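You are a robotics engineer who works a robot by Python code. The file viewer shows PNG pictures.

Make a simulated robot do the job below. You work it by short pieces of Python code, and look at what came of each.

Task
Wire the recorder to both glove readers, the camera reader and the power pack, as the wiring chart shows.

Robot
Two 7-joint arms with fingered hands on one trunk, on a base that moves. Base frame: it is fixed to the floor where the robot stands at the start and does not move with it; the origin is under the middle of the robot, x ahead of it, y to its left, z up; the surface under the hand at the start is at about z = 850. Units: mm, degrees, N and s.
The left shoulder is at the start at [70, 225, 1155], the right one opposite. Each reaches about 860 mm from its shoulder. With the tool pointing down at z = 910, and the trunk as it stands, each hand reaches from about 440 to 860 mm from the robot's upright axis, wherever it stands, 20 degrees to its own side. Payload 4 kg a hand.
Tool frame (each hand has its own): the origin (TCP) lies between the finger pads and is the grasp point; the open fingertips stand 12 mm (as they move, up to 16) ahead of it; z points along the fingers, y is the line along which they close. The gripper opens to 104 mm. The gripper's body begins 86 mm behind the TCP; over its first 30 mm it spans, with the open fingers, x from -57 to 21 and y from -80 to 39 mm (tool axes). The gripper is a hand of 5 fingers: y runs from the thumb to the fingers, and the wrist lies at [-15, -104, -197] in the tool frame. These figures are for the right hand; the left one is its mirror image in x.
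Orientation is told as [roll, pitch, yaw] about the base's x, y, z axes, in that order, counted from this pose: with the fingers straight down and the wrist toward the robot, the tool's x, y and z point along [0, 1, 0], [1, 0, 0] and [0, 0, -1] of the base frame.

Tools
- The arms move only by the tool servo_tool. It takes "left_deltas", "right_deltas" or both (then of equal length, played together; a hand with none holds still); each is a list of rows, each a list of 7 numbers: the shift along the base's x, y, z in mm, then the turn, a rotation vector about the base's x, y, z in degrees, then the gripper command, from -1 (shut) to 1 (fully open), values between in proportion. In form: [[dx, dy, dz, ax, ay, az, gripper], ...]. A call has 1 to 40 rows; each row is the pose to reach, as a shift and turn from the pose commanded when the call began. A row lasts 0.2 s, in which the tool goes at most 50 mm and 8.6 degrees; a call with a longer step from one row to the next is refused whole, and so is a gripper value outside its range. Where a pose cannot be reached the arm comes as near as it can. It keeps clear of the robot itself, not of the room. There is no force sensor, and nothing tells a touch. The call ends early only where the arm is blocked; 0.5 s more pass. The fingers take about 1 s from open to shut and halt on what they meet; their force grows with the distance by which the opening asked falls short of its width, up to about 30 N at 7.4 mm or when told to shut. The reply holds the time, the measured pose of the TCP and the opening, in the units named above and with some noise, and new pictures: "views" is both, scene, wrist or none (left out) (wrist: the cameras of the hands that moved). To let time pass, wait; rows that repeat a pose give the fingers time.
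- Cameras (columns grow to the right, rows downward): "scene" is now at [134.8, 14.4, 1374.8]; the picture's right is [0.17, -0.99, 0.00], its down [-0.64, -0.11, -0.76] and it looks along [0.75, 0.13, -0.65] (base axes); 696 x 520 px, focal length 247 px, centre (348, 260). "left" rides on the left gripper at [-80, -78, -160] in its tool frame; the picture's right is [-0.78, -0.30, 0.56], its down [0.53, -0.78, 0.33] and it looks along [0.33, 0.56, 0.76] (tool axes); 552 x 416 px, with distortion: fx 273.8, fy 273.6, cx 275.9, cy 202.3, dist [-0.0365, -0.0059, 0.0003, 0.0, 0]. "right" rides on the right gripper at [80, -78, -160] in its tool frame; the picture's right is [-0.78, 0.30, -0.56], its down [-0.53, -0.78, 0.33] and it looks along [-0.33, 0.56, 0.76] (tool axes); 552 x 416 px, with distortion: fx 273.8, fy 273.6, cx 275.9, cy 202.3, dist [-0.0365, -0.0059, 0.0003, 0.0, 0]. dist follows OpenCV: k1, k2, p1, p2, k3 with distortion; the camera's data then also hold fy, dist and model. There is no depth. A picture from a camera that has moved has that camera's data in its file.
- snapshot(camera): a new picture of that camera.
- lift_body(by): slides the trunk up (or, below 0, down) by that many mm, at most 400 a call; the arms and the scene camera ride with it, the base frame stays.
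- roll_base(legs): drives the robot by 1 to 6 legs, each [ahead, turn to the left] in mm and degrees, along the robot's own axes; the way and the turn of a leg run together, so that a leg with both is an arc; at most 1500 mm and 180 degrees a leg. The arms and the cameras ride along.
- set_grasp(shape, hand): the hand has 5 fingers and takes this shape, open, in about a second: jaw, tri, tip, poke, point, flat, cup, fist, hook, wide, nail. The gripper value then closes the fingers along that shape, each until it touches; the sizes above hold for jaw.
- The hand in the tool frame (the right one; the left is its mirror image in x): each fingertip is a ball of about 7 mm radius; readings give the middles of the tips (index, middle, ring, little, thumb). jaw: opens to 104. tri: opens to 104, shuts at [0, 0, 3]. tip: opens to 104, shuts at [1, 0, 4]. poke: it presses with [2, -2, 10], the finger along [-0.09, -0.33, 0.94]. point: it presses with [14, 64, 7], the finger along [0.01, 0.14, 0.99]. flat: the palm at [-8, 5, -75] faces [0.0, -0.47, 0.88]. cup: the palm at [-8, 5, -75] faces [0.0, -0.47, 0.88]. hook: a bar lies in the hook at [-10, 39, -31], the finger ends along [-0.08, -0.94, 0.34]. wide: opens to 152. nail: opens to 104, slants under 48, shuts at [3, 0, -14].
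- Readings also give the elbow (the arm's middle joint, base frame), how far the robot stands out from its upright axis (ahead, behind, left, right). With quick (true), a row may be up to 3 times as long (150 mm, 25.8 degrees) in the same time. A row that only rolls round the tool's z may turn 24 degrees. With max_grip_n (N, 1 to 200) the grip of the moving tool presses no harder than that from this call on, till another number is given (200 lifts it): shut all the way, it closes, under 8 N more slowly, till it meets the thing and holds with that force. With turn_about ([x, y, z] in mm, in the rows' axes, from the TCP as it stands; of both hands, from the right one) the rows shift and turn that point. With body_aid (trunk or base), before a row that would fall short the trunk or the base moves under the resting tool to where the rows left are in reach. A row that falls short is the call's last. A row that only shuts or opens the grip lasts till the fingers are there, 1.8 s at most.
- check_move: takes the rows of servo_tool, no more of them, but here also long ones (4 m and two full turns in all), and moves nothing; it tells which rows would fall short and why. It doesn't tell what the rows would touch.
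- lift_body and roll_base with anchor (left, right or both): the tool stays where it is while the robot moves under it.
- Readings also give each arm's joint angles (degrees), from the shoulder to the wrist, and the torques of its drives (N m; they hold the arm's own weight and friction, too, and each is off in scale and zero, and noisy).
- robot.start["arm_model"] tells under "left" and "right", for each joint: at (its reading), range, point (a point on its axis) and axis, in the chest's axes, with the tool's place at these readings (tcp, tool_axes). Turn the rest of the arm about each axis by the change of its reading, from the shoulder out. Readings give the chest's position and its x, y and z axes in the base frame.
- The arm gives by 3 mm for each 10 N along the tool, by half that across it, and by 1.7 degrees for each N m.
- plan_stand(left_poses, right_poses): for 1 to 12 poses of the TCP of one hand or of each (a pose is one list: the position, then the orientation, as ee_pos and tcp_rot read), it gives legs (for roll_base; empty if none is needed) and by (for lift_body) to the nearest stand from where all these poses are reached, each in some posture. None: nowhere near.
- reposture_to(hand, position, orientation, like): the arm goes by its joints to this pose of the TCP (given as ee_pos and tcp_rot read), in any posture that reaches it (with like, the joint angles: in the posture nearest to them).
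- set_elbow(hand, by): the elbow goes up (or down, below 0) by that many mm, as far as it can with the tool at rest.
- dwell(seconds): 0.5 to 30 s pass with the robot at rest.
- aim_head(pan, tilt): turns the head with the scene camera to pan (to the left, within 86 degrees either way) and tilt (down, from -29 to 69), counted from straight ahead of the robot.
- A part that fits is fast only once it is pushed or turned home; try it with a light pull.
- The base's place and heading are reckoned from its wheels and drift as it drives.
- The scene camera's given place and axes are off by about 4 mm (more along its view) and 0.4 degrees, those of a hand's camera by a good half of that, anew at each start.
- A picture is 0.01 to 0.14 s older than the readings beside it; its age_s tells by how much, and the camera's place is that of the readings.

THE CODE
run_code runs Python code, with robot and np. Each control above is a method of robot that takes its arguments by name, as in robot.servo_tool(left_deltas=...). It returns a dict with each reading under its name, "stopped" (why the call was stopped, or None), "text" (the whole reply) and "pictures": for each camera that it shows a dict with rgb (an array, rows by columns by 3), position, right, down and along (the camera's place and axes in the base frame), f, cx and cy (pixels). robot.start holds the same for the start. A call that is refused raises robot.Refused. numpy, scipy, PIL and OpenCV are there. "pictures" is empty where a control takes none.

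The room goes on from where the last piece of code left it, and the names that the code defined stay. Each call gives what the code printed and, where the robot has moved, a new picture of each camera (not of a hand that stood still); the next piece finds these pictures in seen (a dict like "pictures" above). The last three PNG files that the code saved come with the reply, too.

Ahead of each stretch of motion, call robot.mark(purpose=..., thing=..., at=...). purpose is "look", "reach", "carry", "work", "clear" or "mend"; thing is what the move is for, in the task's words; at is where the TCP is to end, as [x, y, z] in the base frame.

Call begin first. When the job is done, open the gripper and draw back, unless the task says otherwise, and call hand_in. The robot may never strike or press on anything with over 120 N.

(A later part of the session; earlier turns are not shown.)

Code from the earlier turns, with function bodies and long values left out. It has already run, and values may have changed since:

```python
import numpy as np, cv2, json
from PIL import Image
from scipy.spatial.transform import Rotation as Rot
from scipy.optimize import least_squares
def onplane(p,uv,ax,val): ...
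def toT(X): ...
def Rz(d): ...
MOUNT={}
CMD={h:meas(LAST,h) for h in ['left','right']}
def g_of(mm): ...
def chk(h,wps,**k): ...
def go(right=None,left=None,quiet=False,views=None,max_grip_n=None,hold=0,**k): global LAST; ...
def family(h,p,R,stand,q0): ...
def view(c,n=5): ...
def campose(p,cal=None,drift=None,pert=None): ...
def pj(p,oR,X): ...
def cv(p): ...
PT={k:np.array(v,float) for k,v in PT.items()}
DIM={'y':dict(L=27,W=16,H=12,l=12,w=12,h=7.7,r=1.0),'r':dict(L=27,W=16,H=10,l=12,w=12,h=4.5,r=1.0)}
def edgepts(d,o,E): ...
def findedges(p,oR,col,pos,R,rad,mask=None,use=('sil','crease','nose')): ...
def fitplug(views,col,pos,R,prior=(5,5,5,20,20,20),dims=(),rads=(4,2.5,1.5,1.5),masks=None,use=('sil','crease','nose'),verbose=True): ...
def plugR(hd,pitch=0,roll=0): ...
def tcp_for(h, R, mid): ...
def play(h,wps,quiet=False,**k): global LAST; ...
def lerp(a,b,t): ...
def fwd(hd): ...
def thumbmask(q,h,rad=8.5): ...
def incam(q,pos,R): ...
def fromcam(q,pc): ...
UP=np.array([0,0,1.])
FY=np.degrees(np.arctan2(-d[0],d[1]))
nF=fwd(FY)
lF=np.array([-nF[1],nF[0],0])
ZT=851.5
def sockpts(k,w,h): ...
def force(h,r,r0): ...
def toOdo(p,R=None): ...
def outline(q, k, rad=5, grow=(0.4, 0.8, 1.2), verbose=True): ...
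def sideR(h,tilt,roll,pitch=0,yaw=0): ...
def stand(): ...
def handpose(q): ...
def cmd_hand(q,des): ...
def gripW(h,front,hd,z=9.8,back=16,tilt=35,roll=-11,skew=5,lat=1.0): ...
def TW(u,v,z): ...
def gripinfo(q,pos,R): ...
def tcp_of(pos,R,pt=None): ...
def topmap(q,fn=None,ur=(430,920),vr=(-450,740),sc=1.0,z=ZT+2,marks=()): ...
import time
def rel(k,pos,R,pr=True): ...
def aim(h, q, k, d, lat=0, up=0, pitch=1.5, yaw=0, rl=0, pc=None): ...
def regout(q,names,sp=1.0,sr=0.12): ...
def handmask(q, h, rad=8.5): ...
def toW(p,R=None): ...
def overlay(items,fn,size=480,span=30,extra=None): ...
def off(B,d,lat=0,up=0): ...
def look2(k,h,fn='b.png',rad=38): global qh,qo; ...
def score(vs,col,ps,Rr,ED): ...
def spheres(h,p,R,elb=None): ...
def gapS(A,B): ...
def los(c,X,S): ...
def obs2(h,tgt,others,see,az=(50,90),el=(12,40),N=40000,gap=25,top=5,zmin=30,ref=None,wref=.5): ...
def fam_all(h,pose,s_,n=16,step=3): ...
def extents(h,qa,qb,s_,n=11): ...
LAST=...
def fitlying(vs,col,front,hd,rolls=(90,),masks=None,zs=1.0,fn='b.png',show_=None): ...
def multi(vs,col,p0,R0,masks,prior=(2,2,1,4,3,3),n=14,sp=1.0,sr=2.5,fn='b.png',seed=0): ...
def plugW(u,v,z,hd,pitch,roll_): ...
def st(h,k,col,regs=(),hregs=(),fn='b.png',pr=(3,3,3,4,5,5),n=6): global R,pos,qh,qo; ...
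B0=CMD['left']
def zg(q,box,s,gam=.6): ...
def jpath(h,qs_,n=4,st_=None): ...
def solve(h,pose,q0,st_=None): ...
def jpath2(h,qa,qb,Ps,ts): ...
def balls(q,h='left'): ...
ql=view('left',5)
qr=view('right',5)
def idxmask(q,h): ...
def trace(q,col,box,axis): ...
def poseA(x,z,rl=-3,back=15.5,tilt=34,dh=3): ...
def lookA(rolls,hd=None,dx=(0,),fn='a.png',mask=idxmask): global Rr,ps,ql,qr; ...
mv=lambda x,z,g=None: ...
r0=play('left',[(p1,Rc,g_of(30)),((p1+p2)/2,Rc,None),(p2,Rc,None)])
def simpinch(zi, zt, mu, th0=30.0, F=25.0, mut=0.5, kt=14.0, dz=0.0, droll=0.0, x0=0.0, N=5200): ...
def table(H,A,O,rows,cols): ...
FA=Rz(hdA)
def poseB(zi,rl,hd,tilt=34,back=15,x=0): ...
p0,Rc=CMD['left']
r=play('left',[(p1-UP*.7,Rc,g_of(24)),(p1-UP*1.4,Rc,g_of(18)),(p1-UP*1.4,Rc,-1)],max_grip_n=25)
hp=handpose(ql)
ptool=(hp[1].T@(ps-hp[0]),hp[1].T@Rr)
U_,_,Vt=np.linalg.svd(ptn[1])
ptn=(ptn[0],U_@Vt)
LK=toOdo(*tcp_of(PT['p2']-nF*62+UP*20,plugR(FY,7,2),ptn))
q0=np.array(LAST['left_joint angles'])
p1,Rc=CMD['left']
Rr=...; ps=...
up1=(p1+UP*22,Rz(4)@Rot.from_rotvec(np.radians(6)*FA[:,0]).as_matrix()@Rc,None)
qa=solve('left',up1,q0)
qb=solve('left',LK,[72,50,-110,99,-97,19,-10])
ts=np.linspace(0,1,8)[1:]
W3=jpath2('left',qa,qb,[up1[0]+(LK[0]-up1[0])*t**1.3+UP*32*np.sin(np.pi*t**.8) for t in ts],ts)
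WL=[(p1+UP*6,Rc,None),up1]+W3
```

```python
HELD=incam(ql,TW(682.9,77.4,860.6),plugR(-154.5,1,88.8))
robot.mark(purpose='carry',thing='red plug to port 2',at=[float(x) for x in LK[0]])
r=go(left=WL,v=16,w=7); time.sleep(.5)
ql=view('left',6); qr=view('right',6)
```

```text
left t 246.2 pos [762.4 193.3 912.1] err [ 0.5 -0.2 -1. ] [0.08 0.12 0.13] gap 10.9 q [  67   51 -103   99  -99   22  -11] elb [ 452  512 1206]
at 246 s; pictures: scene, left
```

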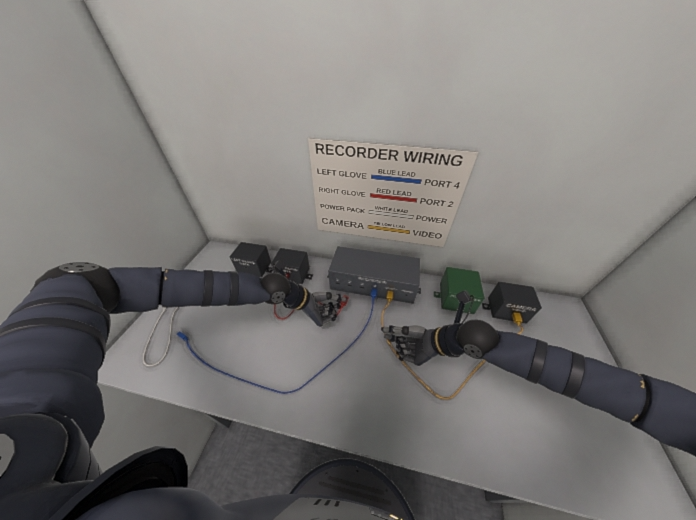

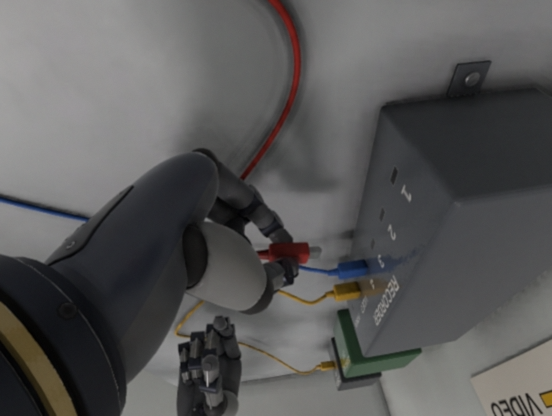

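```python
regout(qr,['pow','p3','p2']); regout(ql,['p1','p2','p3'])
p1_,R1_=fromcam(ql,HELD); rel('p2',p1_,R1_)
pos,R=multi([ql,qr],'r',p1_,R1_,[thumbmask(ql,'left'),handmask(qr,'left')],prior=(3,3,3,5,6,6),n=12); rel('p2',pos,R); gripinfo(ql,pos,R)
Image.fromarray(zg(qr,(60,150,300,350),4,.6)).save('a.png')
```

```text
pow pred [119.52  38.09] shift [ 1.45 -0.  ] score 23.2 g 0.4
p3 pred [ 94.71 176.69] shift [0.9  0.55] score 6.8 g 0.4
p2 pred [ 90.91 200.42] shift [0.75 0.6 ] score 5.1 g 0.8
pert [ 0.98  1.16 -0.36 -0.04 -0.03 -0.04]
p1 pred [393.54 176.  ] shift [-0.05 -0.5 ] score 11.4 g 0.8
p2 pred [381.33 214.66] shift [ 0.25 -0.35] score 6.7 g 0.4
p3 pred [372.02 243.75] shift [ 0.2 -0. ] score 3.9 g 0.8
pert [ 0.32 -0.57  0.06  0.08 -0.   -0.07]
front [-62.95  -0.24  22.85] tip [-54.51  -1.1   23.33] yaw/pitch/roll [-5.9 -3.2  8.9]
94 [796.1 101.  914. ] [-0.2 -3.1  9. ]
94 [796.1 101.  914. ] [-0.2 -3.2  9.1]
94 [796.1 101.  914. ] [-0.2 -3.1  9.1]
front [-62.85  -2.51  22.02] tip [-54.4   -3.38  22.48] yaw/pitch/roll [-5.9 -3.1  9. ]
hand [763.7 187.7 912. ] index, thumb in the plug frame [[-17.0, 3.2, -9.6], [-16.9, 1.9, 9.8]]
at 246 s; pictures: b.png, a.png
```

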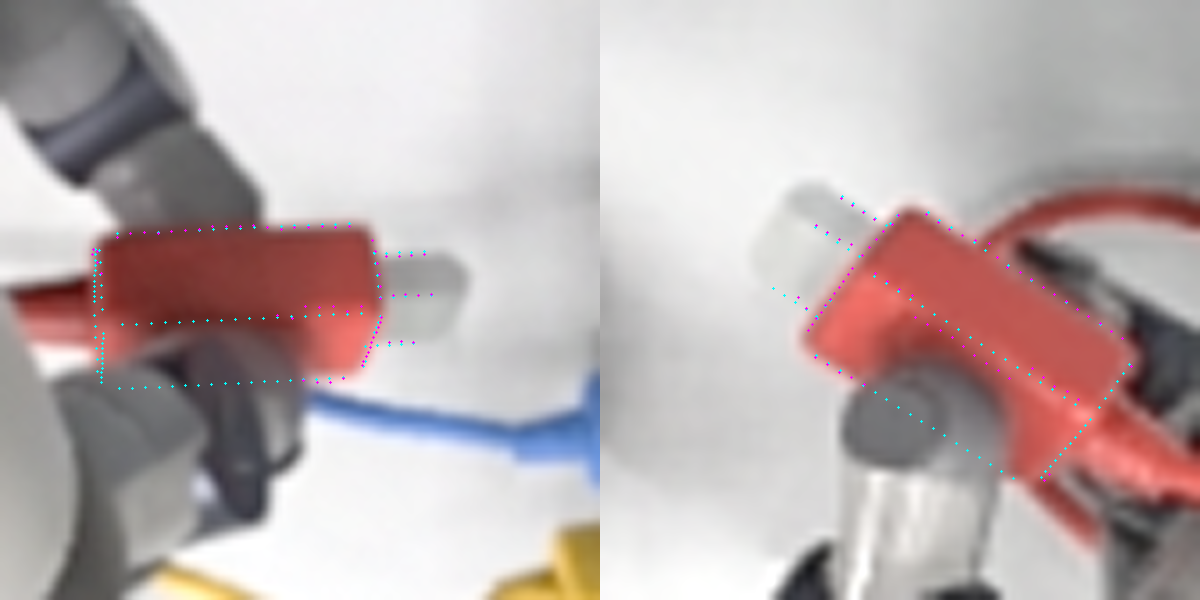

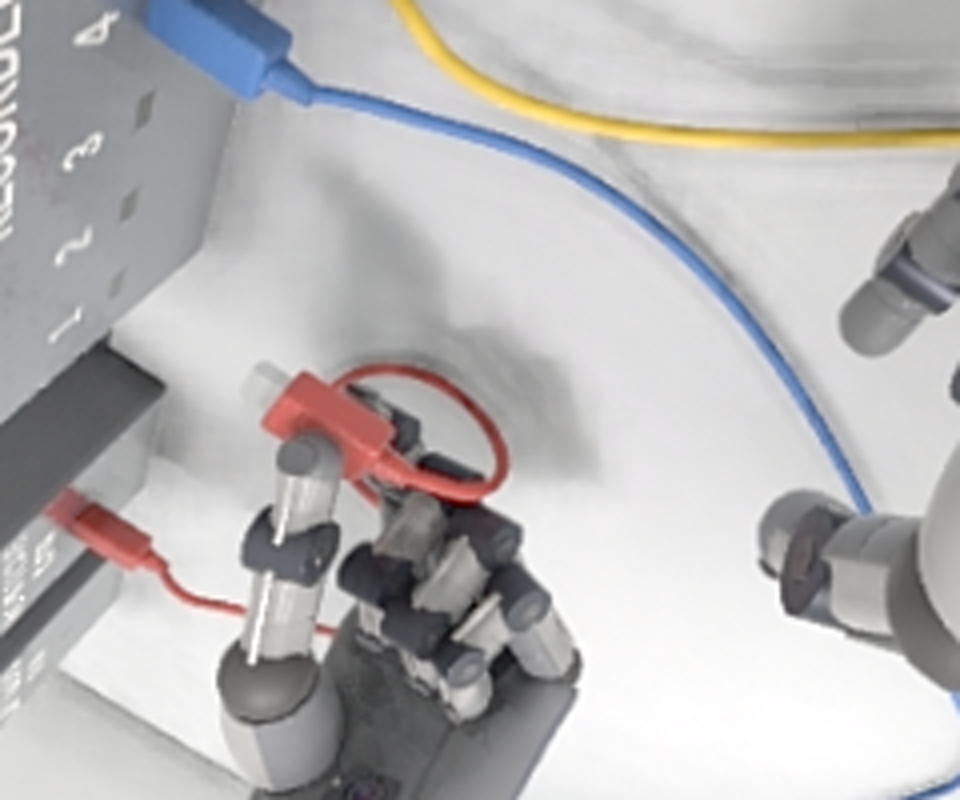

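```python
HELD=incam(ql,pos,R)
KN2=np.array([(8,30,-72),(-10,31,-75),(-28,30,-76),(-44,27,-78)],float)
def knuck(h,p,R):
    p,R=toW(p,R); X=(KN2*([1,1,1] if h=='right' else [-1,1,1]))@R.T+p; return [(toT(x)-[0,0,ZT+10.5]).round().astype(int).tolist() for x in X]
for pt,rl in ((3,0),(3,3),(5,3),(5,4.5)):
    w=aim('left',ql,'p2',8.5,pitch=pt,rl=rl); print(pt,rl,knuck('left',*w[:2]))
print('at p4 it was',knuck('left',*off(B0,6)[:2]))
print('cord',[toT(onplane(cv(ql),u,2,ZT+2)).round().astype(int).tolist()[:2] for u in [(243,176),(265,150),(286,115),(297,75),(295,35),(275,3)]])
print('cord r',[toT(onplane(cv(qr),(60+x/4,150+y/4),2,ZT+2)).round().astype(int).tolist()[:2] for x,y in [(430,378),(390,370),(345,378),(370,497)]])
```

```text
3 0 [[797, 168, 11], [781, 160, 15], [767, 149, 20], [754, 142, 27]]
3 3 [[797, 169, 14], [781, 160, 17], [767, 150, 22], [755, 142, 29]]
5 3 [[796, 169, 17], [781, 160, 21], [767, 150, 26], [755, 142, 33]]
5 4.5 [[797, 170, 18], [781, 161, 22], [767, 151, 27], [755, 142, 34]]
at p4 it was [[805, 93, 12], [789, 85, 11], [773, 76, 12], [759, 68, 15]]
cord [[757, 129], [777, 150], [794, 176], [803, 201], [802, 223], [793, 239]]
cord r [[775, 158], [787, 167], [800, 187], [772, 253]]
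at 246 s; pictures: none, as the robot has not moved
```

```python
w=aim('left',ql,'p2',-4.5,pitch=2,rl=1.0)
robot.mark(purpose='carry',thing='red plug to port 2',at=[float(x) for x in w[0]])
mid=lerp(CMD['left'],w,0.6); mid=(mid[0]+UP*1,lerp(CMD['left'],w,0.8)[1],None)
r0=go(left=[mid,w],v=14,w=4); time.sleep(.6)
def regplug(q,items,names=(),sp=1.2,sr=0.1):
    # register a view on seated plugs (pose known) and on open sockets
    q['pert']=np.zeros(6); ob=np.array([outline(q,k,rad=4) for k in names]); X=np.array([PT[k] for k in names])
    for rad in (3,1.5):
        oR=campose(q); EDs=[findedges(q,oR,col,ps_,R_,rad,None,('sil','crease') if rad<3 else ('sil',)) for col,ps_,R_ in items]
        def f(e):
            oR=campose(q,pert=e); out=[e/np.r_[[sp]*3,[sr]*3]]
            if names: out.append(((pj(q,oR,X)-ob)/0.2).ravel())
            for (col,ps_,R_),ed in zip(items,EDs):
                if not ed: continue
                Y,_,_=edgepts(DIM[col],R_.T@(oR[0]-ps_),[a[0] for a in ed]); uv=pj(q,oR,Y@R_.T+ps_); out.append(((uv-np.array([a[1] for a in ed]))*np.array([a[2] for a in ed])).sum(1)/0.8)
            return np.concatenate(out)
        q['pert']=least_squares(f,q['pert'],loss='soft_l1').x
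    print('pert',q['pert'].round(2),[len(e) for e in EDs])
SEAT={}
for k,col in (('p4','b'),('vid','y')):
    ps_,R_,_=fitplug([ql,qr],col,PT[k],plugR(FY,0,0),prior=(1,.5,.5,3,3,2),rads=(2.5,1.5,1.5),use=('sil','crease'),verbose=False); rel(k,ps_,R_); SEAT[k]=(col,ps_,R_)
qh=view('left',5); qo=view('right',5)
regplug(qh,list(SEAT.values()),['p1']); regplug(qo,list(SEAT.values()),['pow','p3'])
p1_,R1_=fromcam(qh,HELD); rel('p2',p1_,R1_)
pos,R=multi([qh,qo],'r',p1_,R1_,[thumbmask(qh,'left'),handmask(qo,'left')],prior=(3,3,3,4,5,5),n=10,fn=None); rel('p2',pos,R)
overlay([(v,'r',pos,R) for v in (qh,qo)],'b.png',size=600,span=30,extra=sockpts('p2',12.8,5.3))
```

```text
left t 247.8 pos [811.4 198.1 893. ] err [ 0.5 -1.1  0.5] [-0.16  0.11  0.06] gap 10.9 q [ 60  45 -94  83 -72  24 -33] elb [ 466  488 1173]
front [-0.47 -0.21  0.35] tip [ 8.03 -0.23  0.46] yaw/pitch/roll [-0.1 -0.7  1.3]
front [-0.15  0.21  0.34] tip [8.35 0.33 0.34] yaw/pitch/roll [0.8 0.  0.6]
p1 pred [337.69 224.23] shift [ 0.75 -0.75] score 4.4 g 0.4
pert [-0.48 -0.62  0.33  0.03  0.01  0.09] [70, 77]
pow pred [119.48  37.7 ] shift [1.45 0.1 ] score 22.5 g 0.4
p3 pred [ 94.66 176.42] shift [0.95 0.65] score 8.2 g 0.4
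pert [ 1.15  1.17 -0.45 -0.03 -0.   -0.03] [81, 98]
front [-13.87   0.36   0.36] tip [-5.37  0.4   0.06] yaw/pitch/roll [0.2 2.  0.8]
98 [844.9 104.1 892.6] [6.1 1.2 1.9]
98 [844.9 104.  892.6] [6.  1.2 1.4]
98 [844.9 104.  892.6] [6.  1.3 1.6]
front [-14.01   0.78   0.6 ] tip [-5.51  0.83  0.43] yaw/pitch/roll [0.4 1.2 1.9]
at 248 s; pictures: scene, left, b.png
```

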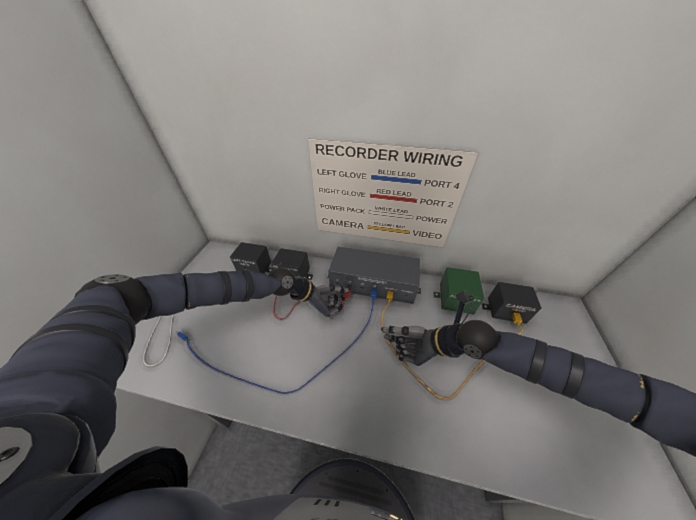

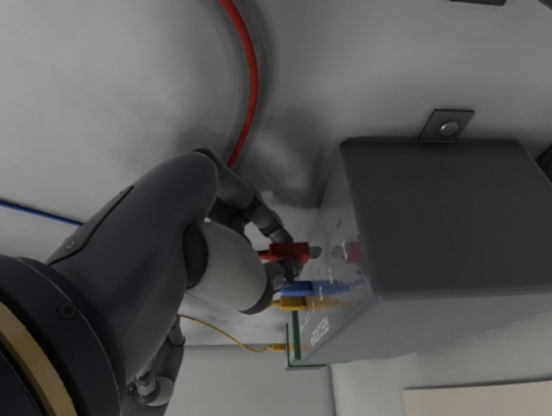

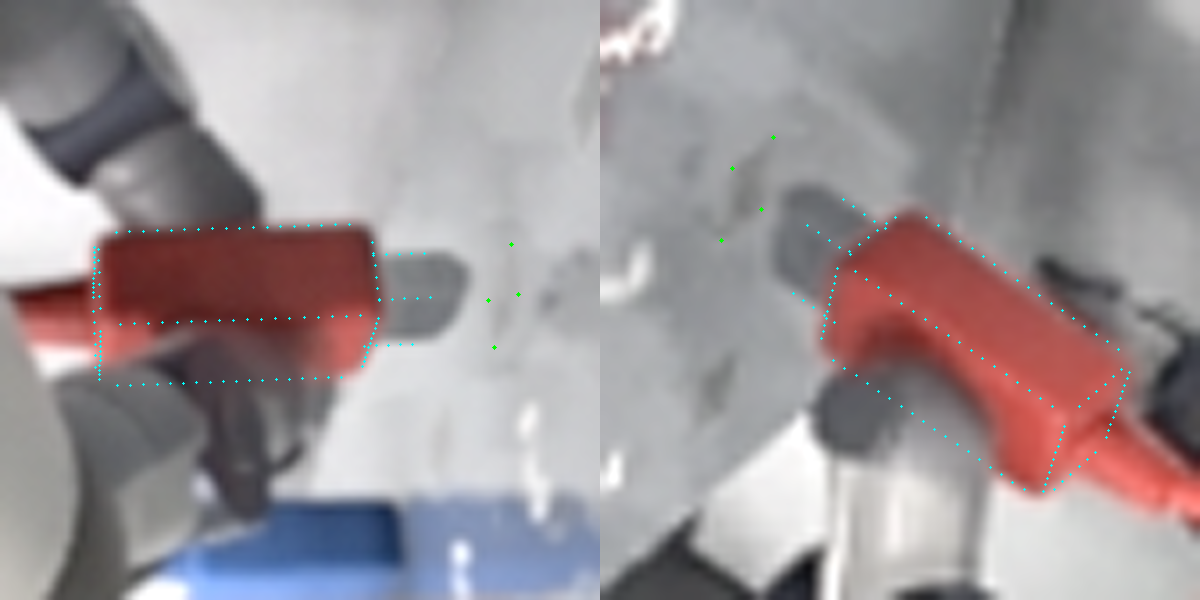

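```python
HELD=incam(qh,pos,R); B=CMD['left']
robot.mark(purpose='work',thing='red plug into port 2',at=[float(x) for x in off(B,15)[0]])
r=play('left',[off(B,2.5,-.7,-.2),off(B,6,-.7,-.2),off(B,9.5,-.7,-.2)]); print(force('left',r,r0)); time.sleep(.6)
look2('p2','left')
```

```text
left t 248.8 pos [817.5 200.  892.1] err [-2.9  0.6 -0.2] [-0.12  0.21 -0.14] gap 10.9 q [ 60  44 -93  81 -70  26 -35] elb [ 469  482 1169] tips [-1.6, 7.6, 1.7] [2.9, -11.2, 0.7] tq [16.88, 2.58, 8.27, 0.13, 0.25, -1.19, 0.05]
[ 4.5  0.2 -0.6]
at 249 s; pictures: scene, left, b.png
```

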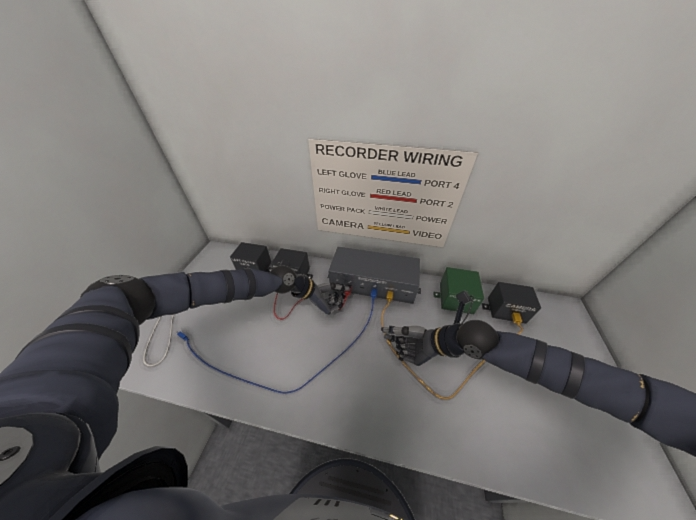

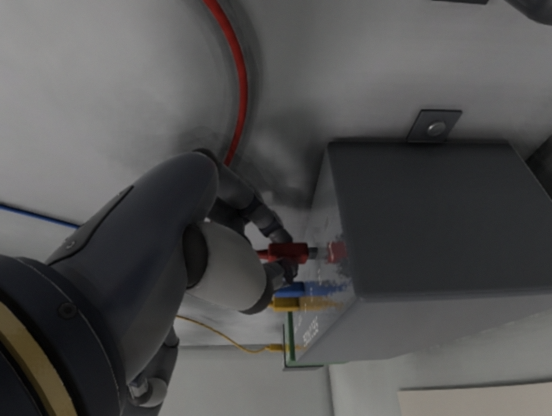

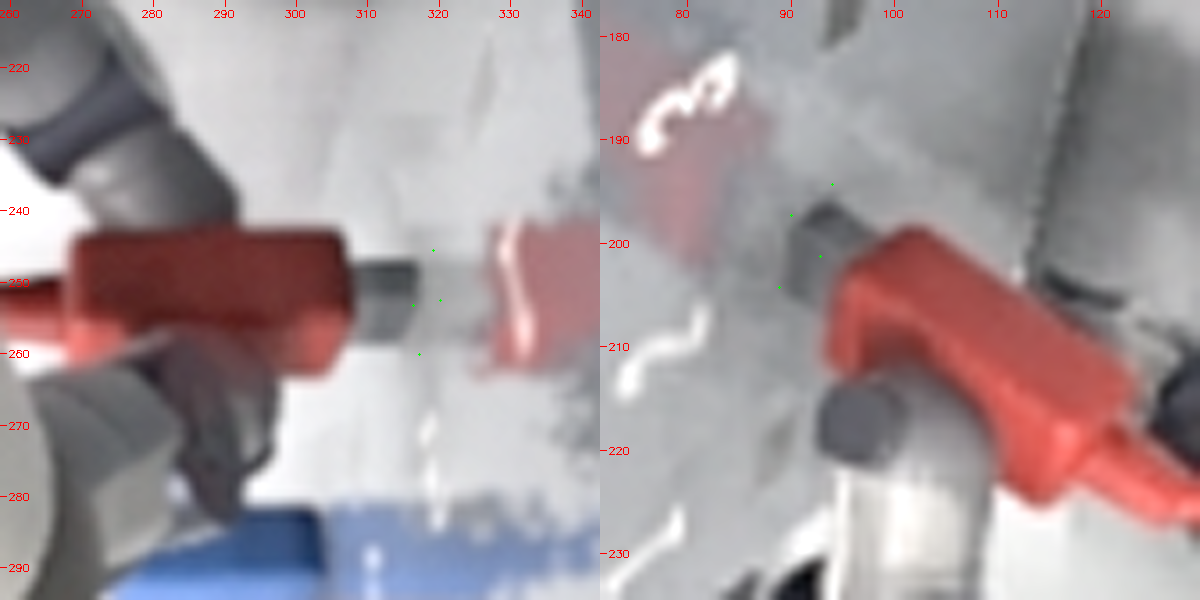

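```python
B0=CMD['left']
r=play('left',[off(B0,3.5,-.5,0.7),off(B0,7,-1.0,1.5),off(B0,11,-1.6,2.4),off(B0,15,-2.2,3.2)]); print(force('left',r,r0))
time.sleep(.6); look2('p2','left')
```

```text
left t 250.0 pos [826.1 199.5 893.3] err [-9.5  0.7 -2.2] [-0.06  0.73 -0.26] gap 11.1 q [ 60  42 -92  78 -69  28 -36] elb [ 476  477 1169] tips [-0.8, 9.2, 3.7] [3.2, -10.3, 1.4] tq [23.09, 1.23, 12.43, -1.21, 0.35, -3.35, 0.11]
[14.7 -2.6  2.1]
at 250 s; pictures: scene, left, b.png
```

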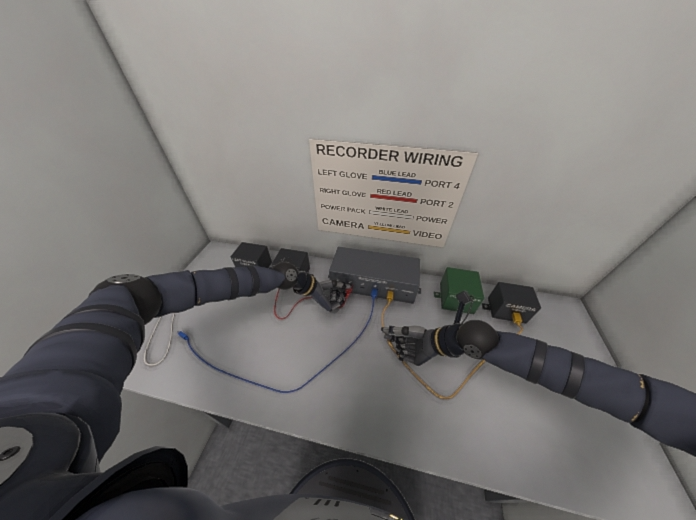

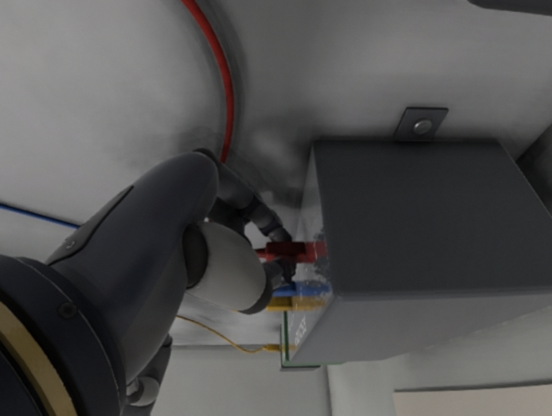

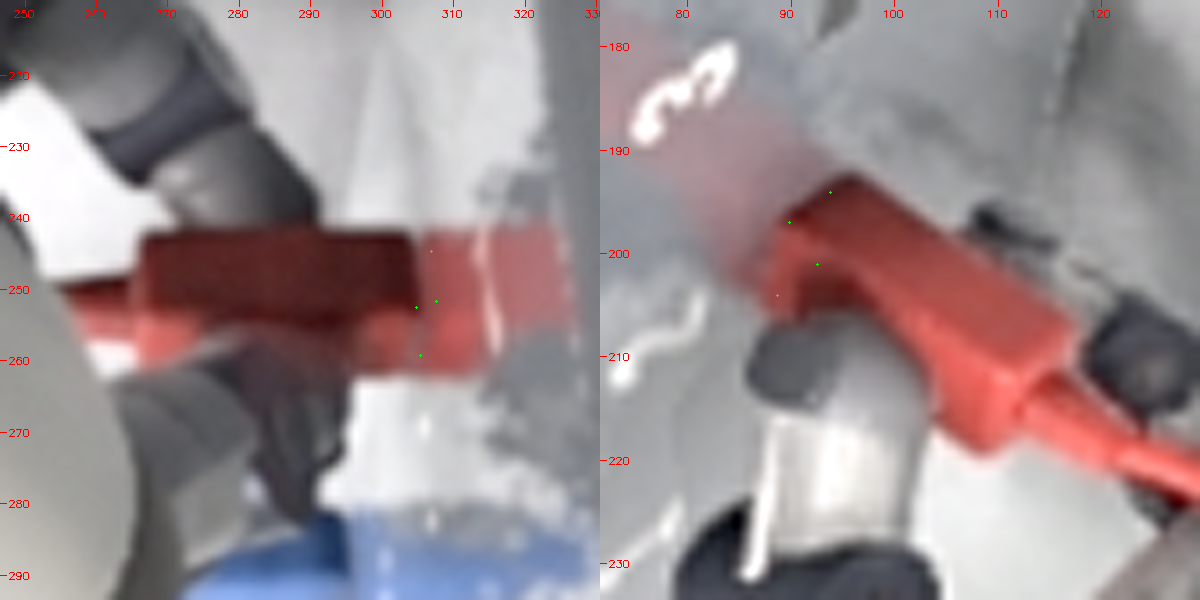

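```python
qh0=qh
r=play('left',[off(B0,18,-2.4,3.6),off(B0,18,-2.4,3.6)]); print(force('left',r,r0))
robot.mark(purpose='work',thing='light pull on the red plug',at=[float(x) for x in off(B0,1)[0]])
r=play('left',[off(B0,11,-1.4,2.0),off(B0,5,-.5,.5),off(B0,0.5,0,-.3)]); print(force('left',r,r0))
time.sleep(.6); look2('p2','left',fn='c.png')
Image.fromarray(np.hstack([zg(qh0,(280,230,325,300),12),zg(qh,(280,230,325,300),12)])).save('a.png')
regplug(qo,list(SEAT.values()),['pow','p3'])
ps_,R_,ED=fitplug([qo],'r',PT['p2'],plugR(FY,0,0),prior=(3,.4,.4,3,3,2),rads=(2.5,1.5,1.5),masks=[handmask(qo,'left')],use=('sil','crease'),verbose=False); rel('p2',ps_,R_);
```

```text
left t 250.7 pos [828.4 201.7 892.3] err [-10.2   2.8  -3.6] [-0.06  0.73 -0.26] gap 11.0 q [ 60  42 -92  78 -69  28 -36] elb [ 477  476 1167] tips [-0.6, 9.8, 2.6] [5.4, -7.4, -0.2] tq [23.6, 0.32, 12.62, -1.21, 0.37, -3.38, 0.03]
[15.  -3.6  2.3]
left t 251.7 pos [825.  201.6 891.9] err [ 4.1  2.1 -0.1] [-0.18 -0.1   0.37] gap 10.4 q [ 60  43 -92  80 -70  26 -35] elb [ 472  481 1167] tips [-2.1, 9.7, 2.9] [3.2, -10.1, 1.1] tq [13.37, 2.27, 4.7, 3.86, 0.35, 0.72, -0.19]
[-7.7  1.1  1.6]
pow pred [121.2   41.03] shift [ 0.15 -0.9 ] score 22.3 g 0.4
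p3 pred [ 95.61 178.91] shift [ 0.45 -0.4 ] score 8.0 g 0.8
pert [-0.24  0.66  0.25  0.02  0.02 -0.09] [83, 98]
front [-0.36  0.14  0.44] tip [8.14 0.06 0.73] yaw/pitch/roll [-0.6 -1.9  3.3]
at 252 s; pictures: scene, right, c.png, a.png
```

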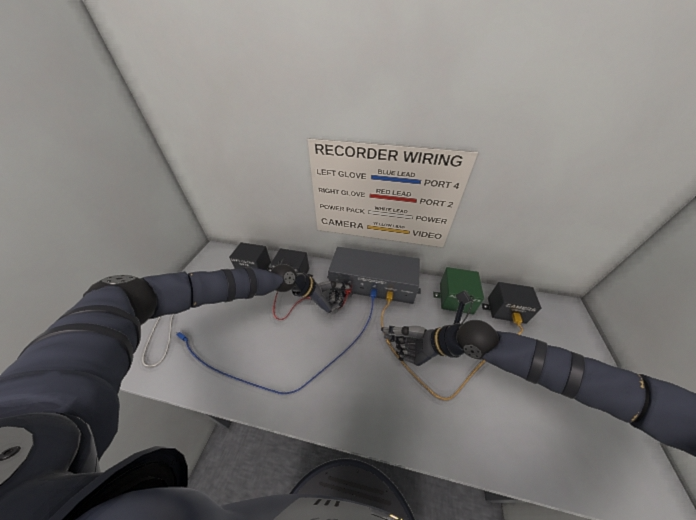

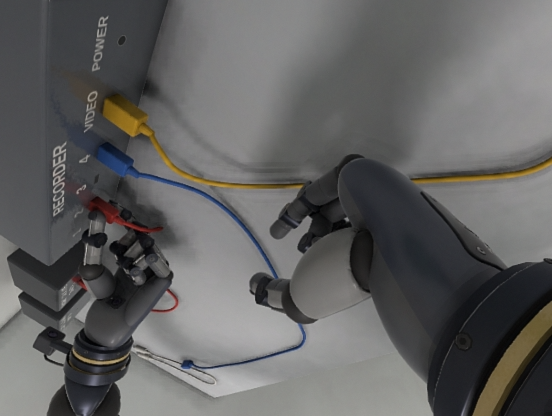

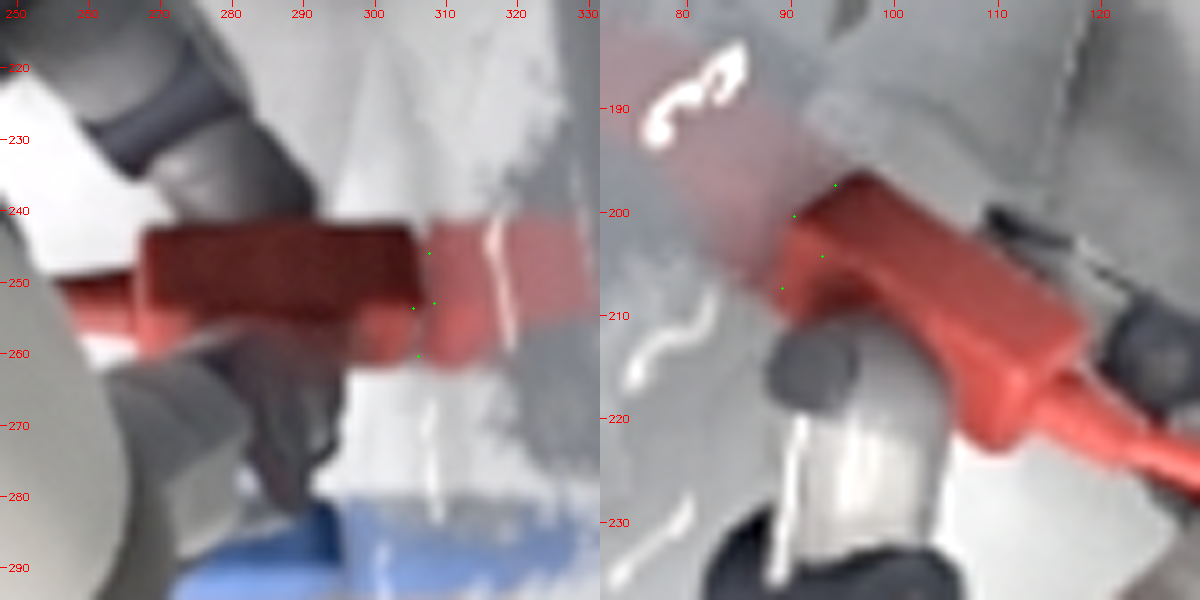

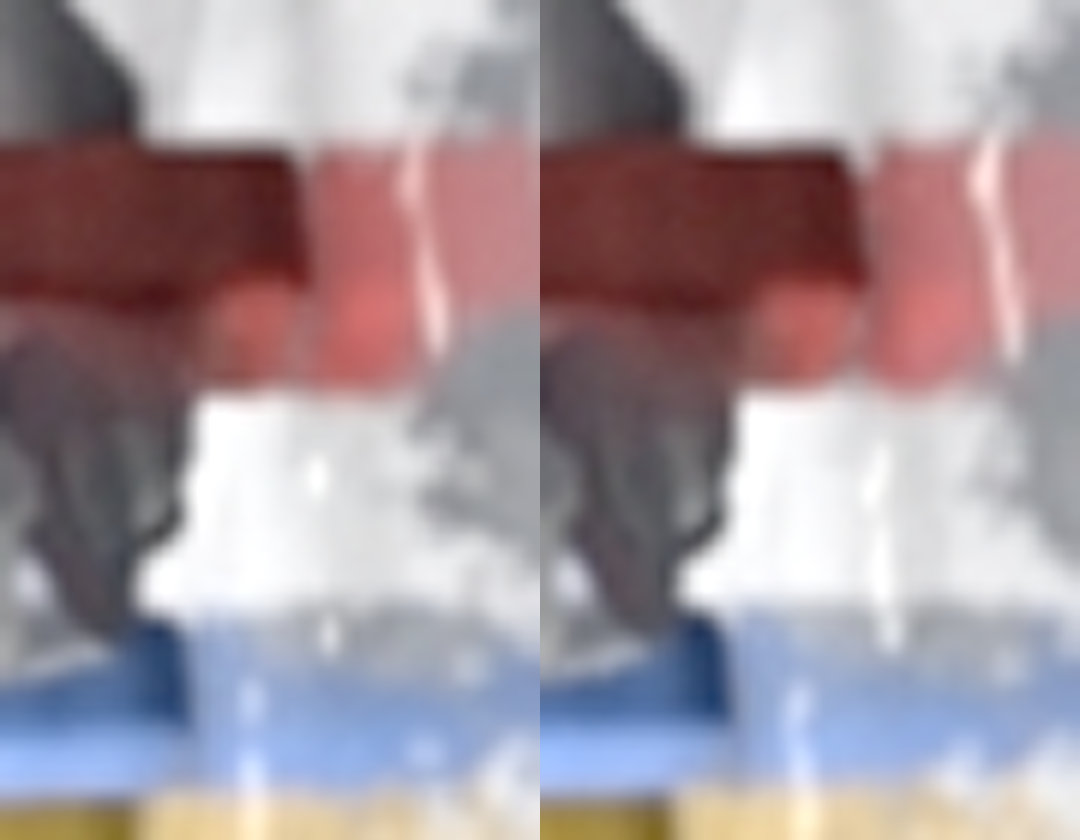

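```python
pB,RB=off(B0,5.5,-.3,0)[:2]
robot.mark(purpose='clear',thing='red plug',at=[float(x) for x in pB])
r=play('left',[(pB,RB,None),(pB,RB,g_of(24))]); print(force('left',r,r0)); time.sleep(.6)
qh=view('left',8); qo=view('right',8)
regplug(qh,list(SEAT.values()),['p1']); regplug(qo,list(SEAT.values()),['pow','p3'])
it=[]
for k,col in (('p2','r'),('p4','b'),('vid','y')):
    for vs in ([qo],[qh],[qh,qo]):
        ps_,R_,ED=fitplug(vs,col,PT[k],plugR(FY,0,0),prior=(3,.3,.3,3,3,2),rads=(2.5,1.5,1.5),masks=[thumbmask(v,'left') if v is qh else handmask(v,'left') for v in vs],use=('sil','crease'),verbose=False); print(k,[v['cam'] for v in vs],end=' '); rel(k,ps_,R_)
Image.fromarray(np.hstack([zg(qh,(255,225,335,315),8),zg(qo,(70,130,150,220),8)])).save('a.png')
```

```text
left t 253.1 pos [825.8 200.8 891.3] err [-0.1  1.1 -1. ] [-0.13  0.11  0.06] gap 23.4 q [ 60  43 -92  80 -70  26 -35] elb [ 471  481 1164] tips [-0.7, 19.1, 4.7] [1.5, -20.1, 2.7] tq [15.45, 1.99, 7.01, 1.49, 0.39, -0.33, -0.08]
[-0.6  0.1  0.4]
p1 pred [315.96 224.85] shift [4.5  4.35] score 2.6 g 1.2
pert [-7.25  2.19 -2.93 -0.73  0.01  1.67] [7, 37]
pow pred [120.37  40.09] shift [ 0.55 -2.15] score 23.1 g 0.4
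p3 pred [ 94.9  178.12] shift [ 0.6  -0.85] score 10.7 g 0.4
pert [-0.26  1.47  0.24  0.02  0.02 -0.08] [82, 97]
p2 ['right'] front [-0.49  0.04 -0.08] tip [ 8.01 -0.11 -0.  ] yaw/pitch/roll [-1.  -0.5  3.9]
p2 ['left'] front [-0.1   0.04 -1.45] tip [ 8.4   0.01 -1.26] yaw/pitch/roll [-0.3 -1.2  2.1]
p2 ['left', 'right'] front [-0.01  1.45 -1.01] tip [ 8.49  1.27 -0.97] yaw/pitch/roll [-1.2 -0.3  3.4]
p4 ['right'] front [-0.2   0.13  0.08] tip [8.3  0.03 0.24] yaw/pitch/roll [-0.6 -1.   2.8]
p4 ['left'] front [0. 0. 0.] tip [ 8.5 -0.   0. ] yaw/pitch/roll [0. 0. 0.]
p4 ['left', 'right'] front [-0.2   0.13  0.08] tip [8.3  0.03 0.24] yaw/pitch/roll [-0.6 -1.   2.8]
vid ['right'] front [-0.37  0.06  0.62] tip [8.13 0.26 0.56] yaw/pitch/roll [1.3 0.4 2. ]
vid ['left'] front [0. 0. 0.] tip [ 8.5 -0.   0. ] yaw/pitch/roll [0. 0. 0.]
vid ['left', 'right'] front [-0.37  0.06  0.62] tip [8.13 0.26 0.56] yaw/pitch/roll [1.3 0.4 2. ]
at 253 s; pictures: scene, left, a.png
```

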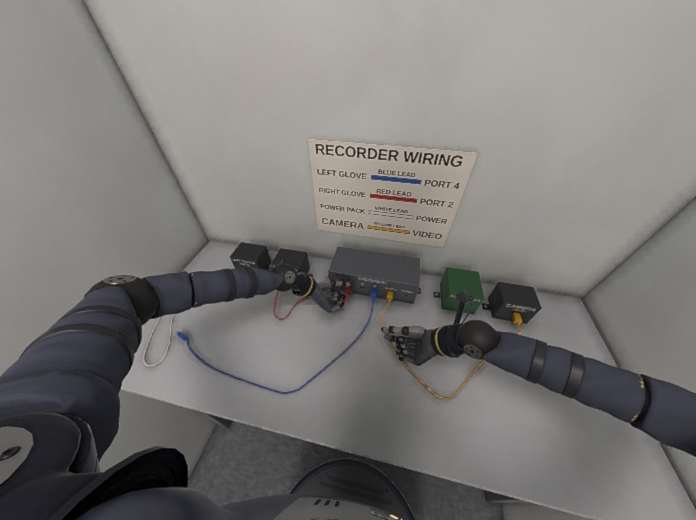

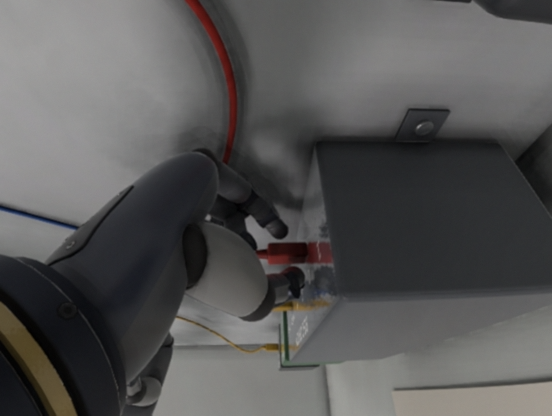

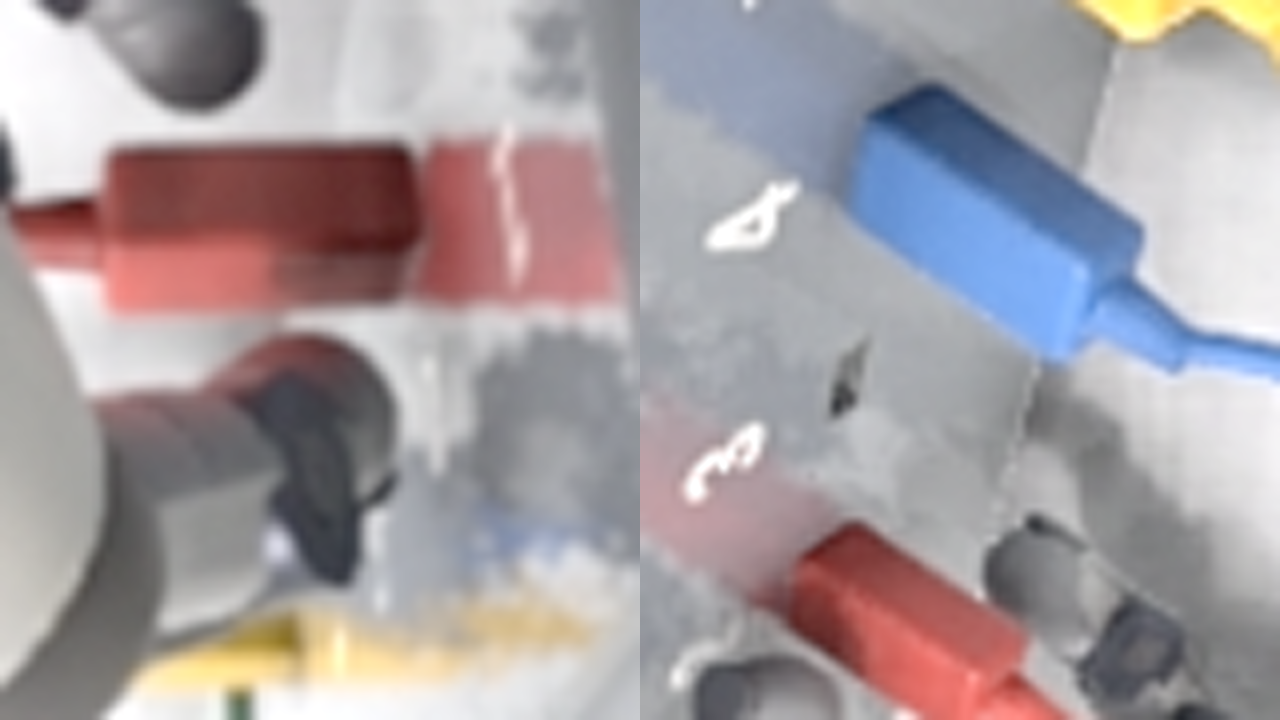

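```python
qh['pert']=np.zeros(6)
# hand relative to the seated plug, from the left picture itself
ps_,R_,ED=fitplug([qh],'r',PT['p2']-nF*.5,plugR(FY,0,0),prior=(2,.5,1.5,3,3,3),rads=(2.5,1.5,1.5),use=('sil','crease'),verbose=False); rel('p2',ps_,R_); gripinfo(qh,ps_,R_)
def square(h,front,pitch=4,rl=1,back=16,tilt=34):
    R_=sideR(h,tilt,90-6.5+rl,pitch); return tcp_for(h,R_,front-nF*back),R_
G=square('left',ps_); w=cmd_hand(qh,G); print(knuck('left',*w),(w[0]-CMD['left'][0]).round(1),np.degrees(Rot.from_matrix(w[1]@CMD['left'][1].T).as_rotvec()).round(1))
tp=np.array([[-2,9.5,3.2],[-.5,-9.5,1.5]]); print(((tp@G[1].T+G[0]-ps_)@np.array([nF,lF,UP]).T).round(1))
```

```text
front [-1.56  0.03  0.36] tip [6.93 0.11 0.66] yaw/pitch/roll [ 0.6 -2.1  3.2]
hand [825.1 195.  890.7] index, thumb in the plug frame [[-18.8, -0.1, -20.3], [-10.0, 2.7, 17.9]]
[[806, 171, 11], [789, 163, 11], [773, 154, 12], [759, 147, 15]] [-2.4 -2.1  2.2] [  6.7 -10.5  -4.6]
[[-15.7   2.2  -9.4]
 [-16.6   1.    9.7]]
at 253 s; pictures: none, as the robot has not moved
```

```python
w=(w[0]-lF*.7,w[1])
robot.mark(purpose='work',thing='red plug home in port 2',at=[float(x) for x in off(w,14)[0]])
r0=play('left',[lerp(CMD['left'],w,.5)[:2]+(None,),w+(None,),w+(-1,)],max_grip_n=30); B0=CMD['left']
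r=play('left',[off(B0,4,-.4,.6),off(B0,8,-.8,1.3),off(B0,12,-1.2,2.0),off(B0,15,-1.5,2.5)]); print(force('left',r,r0)); time.sleep(.6)
qh1=qh; look2('p2','left',fn='c.png')
Image.fromarray(np.hstack([zg(qh1,(280,230,325,300),12),zg(qh,(280,230,325,300),12)])).save('a.png')
```

```text
left t 255.4 pos [823.8 197.  894. ] err [ 0.2  0.1 -0.6] [-0.06  0.17 -0.23] gap 3.3 q [ 61  44 -96  83 -81  19 -36] elb [ 472  484 1174] tips [-1.2, 11.2, 4.7] [-1.0, -6.2, 2.2] tq [16.49, 2.15, 7.02, 1.6, 0.15, -0.68, -0.05]
left t 256.6 pos [826.4 198.7 894.9] err [-12.3   1.8  -2.2] [-0.11  0.79 -0.71] gap 3.8 q [ 60  43 -94  81 -78  21 -39] elb [ 473  478 1169] tips [-0.4, 12.8, 4.6] [3.0, -6.3, 0.8] tq [23.13, 1.92, 12.11, -2.38, 0.01, -3.43, 0.25]
[16.9 -2.4 -0.6]
at 257 s; pictures: scene, left, c.png, a.png
```

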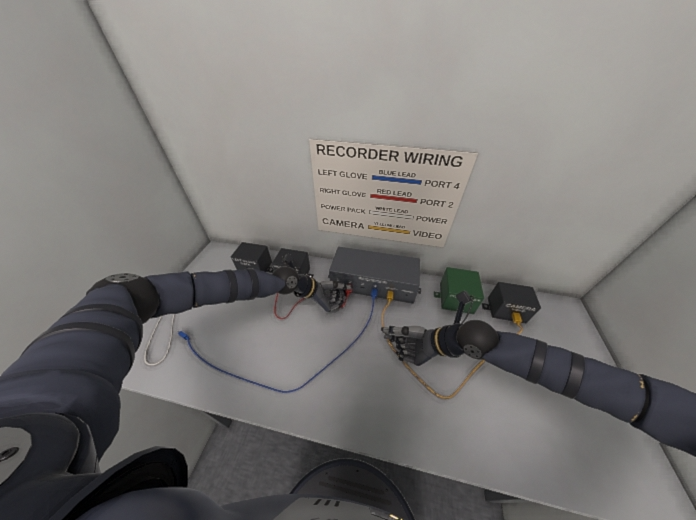

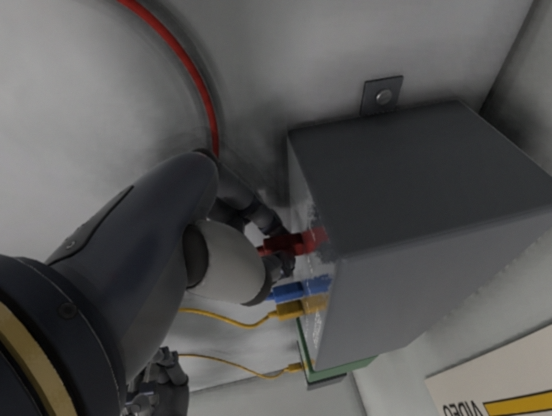

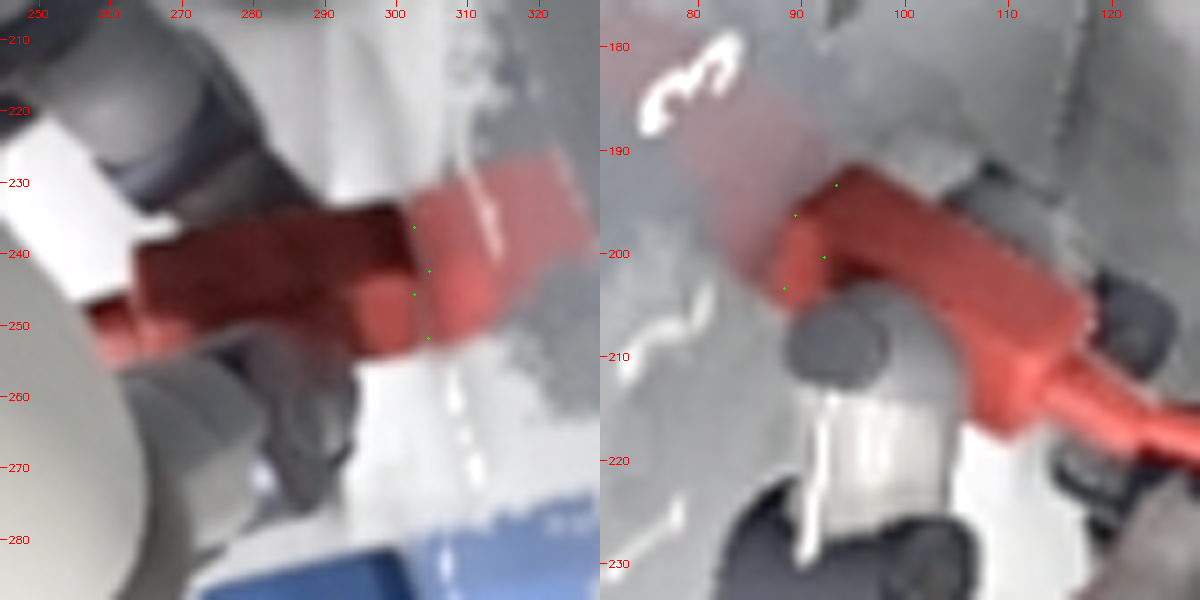

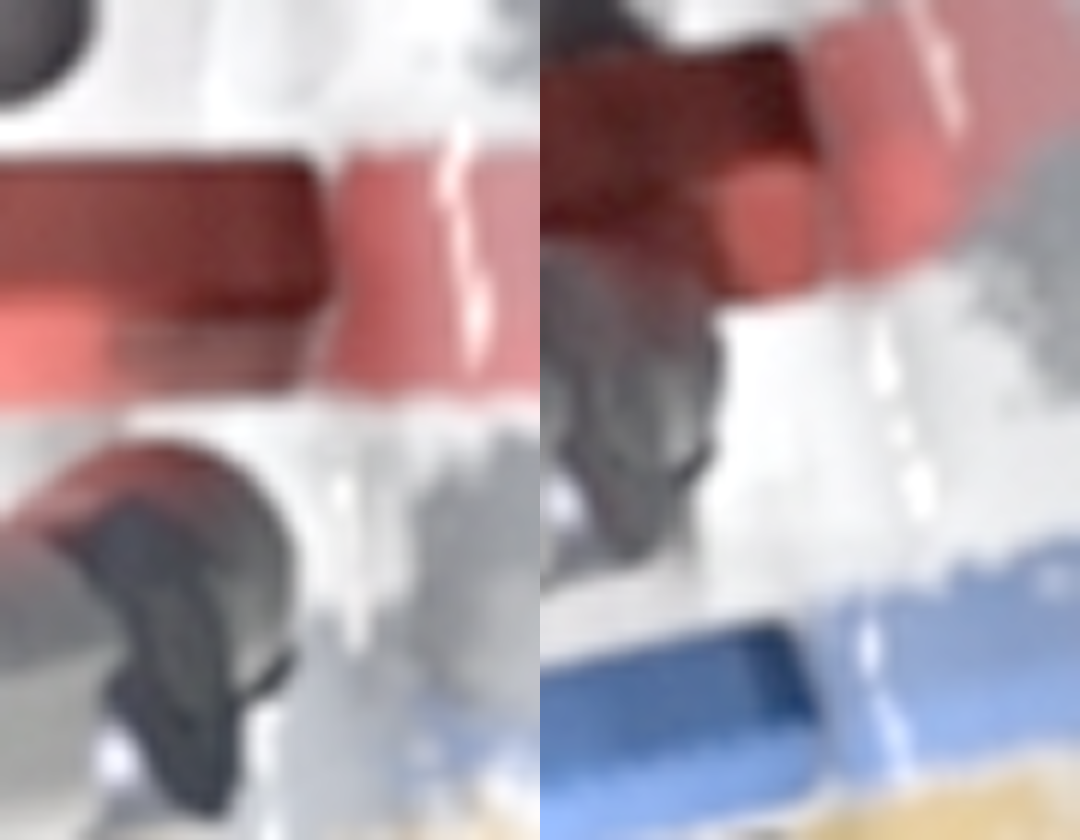

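```python
pB,RB=off(B0,0.5,0,0)[:2]
robot.mark(purpose='clear',thing='red plug',at=[float(x) for x in pB-RB[:,2]*45+UP*30])
r=play('left',[off(B0,8,-.8,1.3),(pB,RB,None),(pB,RB,g_of(24))],max_grip_n=25); time.sleep(.4)
qs=view('scene',6); topmap(qs,'a.png',ur=(560,760),vr=(460,720),sc=4,z=ZT+8)
fb=TW(609,553,ZT+8); hb=79
def pix(h,pose,X):
    c=pose[0]+pose[1]@MOUNT[h][0]; d=(np.atleast_2d(X)-c)@(pose[1]@MOUNT[h][1]); return (d[:,:2]/d[:,2:]*274+[276,202]).round().tolist()
G=gripW('left',fb,hb,z=8.6,back=15.5,tilt=34,roll=-6.5,skew=4,lat=0)
for bk,up in ((0,115),(25,60),(35,50),(20,45)): print(bk,up,pix('left',(G[0]-fwd(hb)*bk+UP*up,G[1]),np.array([fb,fb-fwd(hb)*27])))
HOV=toOdo(G[0]-fwd(hb)*35+UP*55,G[1])
w_a=(pB-RB[:,2]*22+UP*5,RB,g_of(25)); w_b=(pB-RB[:,2]*45+UP*35-nF*10,RB,g_of(28))
qa=solve('left',w_b,LAST['left_joint angles']); f=family('left',*HOV,stand(),[96,55,-133,90,-103,107,24]); qb=f[2*len(f)//3][0]; print(qb.round())
ts=np.linspace(0,1,8)[1:]
W4=jpath2('left',qa,qb,[w_b[0]+(HOV[0]-w_b[0])*t+UP*50*np.sin(np.pi*t**.8) for t in ts],ts)
WL=[w_a,w_b]+[w[:2]+(g_of(28),) for w in W4]
for w in WL: S=spheres('left',*toW(*w[:2])); T=np.array([toT(s[:3]) for s in S]); print((S[:,2]-S[:,3]).min().round(),(T[:,0]+S[:,3]).max().round(),end=' | ')
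chk('left',WL,v=34,w=8);
```

```text
left t 258.5 pos [823.9 197.9 893.6] err [-0.2  0.9 -1. ] [-0.04  0.15 -0.14] gap 26.8 q [ 62  44 -98  83 -80  18 -36] elb [ 474  482 1177] tips [0.4, 19.9, 4.4] [0.0, -20.0, 2.4] tq [15.63, 2.51, 6.63, 1.44, 0.15, -0.54, -0.05]
0 115 [[301.0, 307.0], [276.0, 314.0]]
25 60 [[329.0, 278.0], [300.0, 285.0]]
35 50 [[341.0, 270.0], [311.0, 277.0]]
20 45 [[325.0, 271.0], [294.0, 279.0]]
   ik [  66.   55. -101.   96.  -83.   18.  -31.] 0.2
[  88.   56. -132.   93. -101.  100.   37.]
      [  76.   64. -105.  104.  -86.   30.  -21.] [775. 199. 963.] [ 13.  74. 145.]
      [  85.   70. -110.  109.  -88.   41.  -11.] [745. 250. 976.] [ 13.  64. 152.]
      [  92.   75. -114.  112.  -91.   53.   -2.] [714. 302. 978.] [ 11.  53. 157.]
      [  97.   77. -119.  113.  -94.   65.    8.] [684. 353. 970.] [  5.  41. 162.]
      [ 100.   75. -123.  110.  -96.   76.   18.] [653. 405. 957.] [ -3.  28. 167.]
      [  97.   68. -128.  104.  -99.   88.   27.] [623. 457. 938.] [-16.  12. 169.]
      [  88.   56. -132.   93. -101.  100.   37.] [592. 508. 918.] [-34.  -7. 173.]
862.0 839.0 | 895.0 817.0 | 928.0 789.0 | 947.0 762.0 | 951.0 735.0 | 947.0 708.0 | 936.0 699.0 | 923.0 718.0 | 907.0 736.0 | 19 rows: every row is in reach
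left fingertips at the last pose, as now bent (base frame): [[516.0, 572.0, 917.0], [540.0, 532.0, 955.0], [540.0, 514.0, 950.0], [538.0, 501.0, 948.0], [555.0, 566.0, 914.0]]
at 258 s; pictures: scene, left, a.png
```

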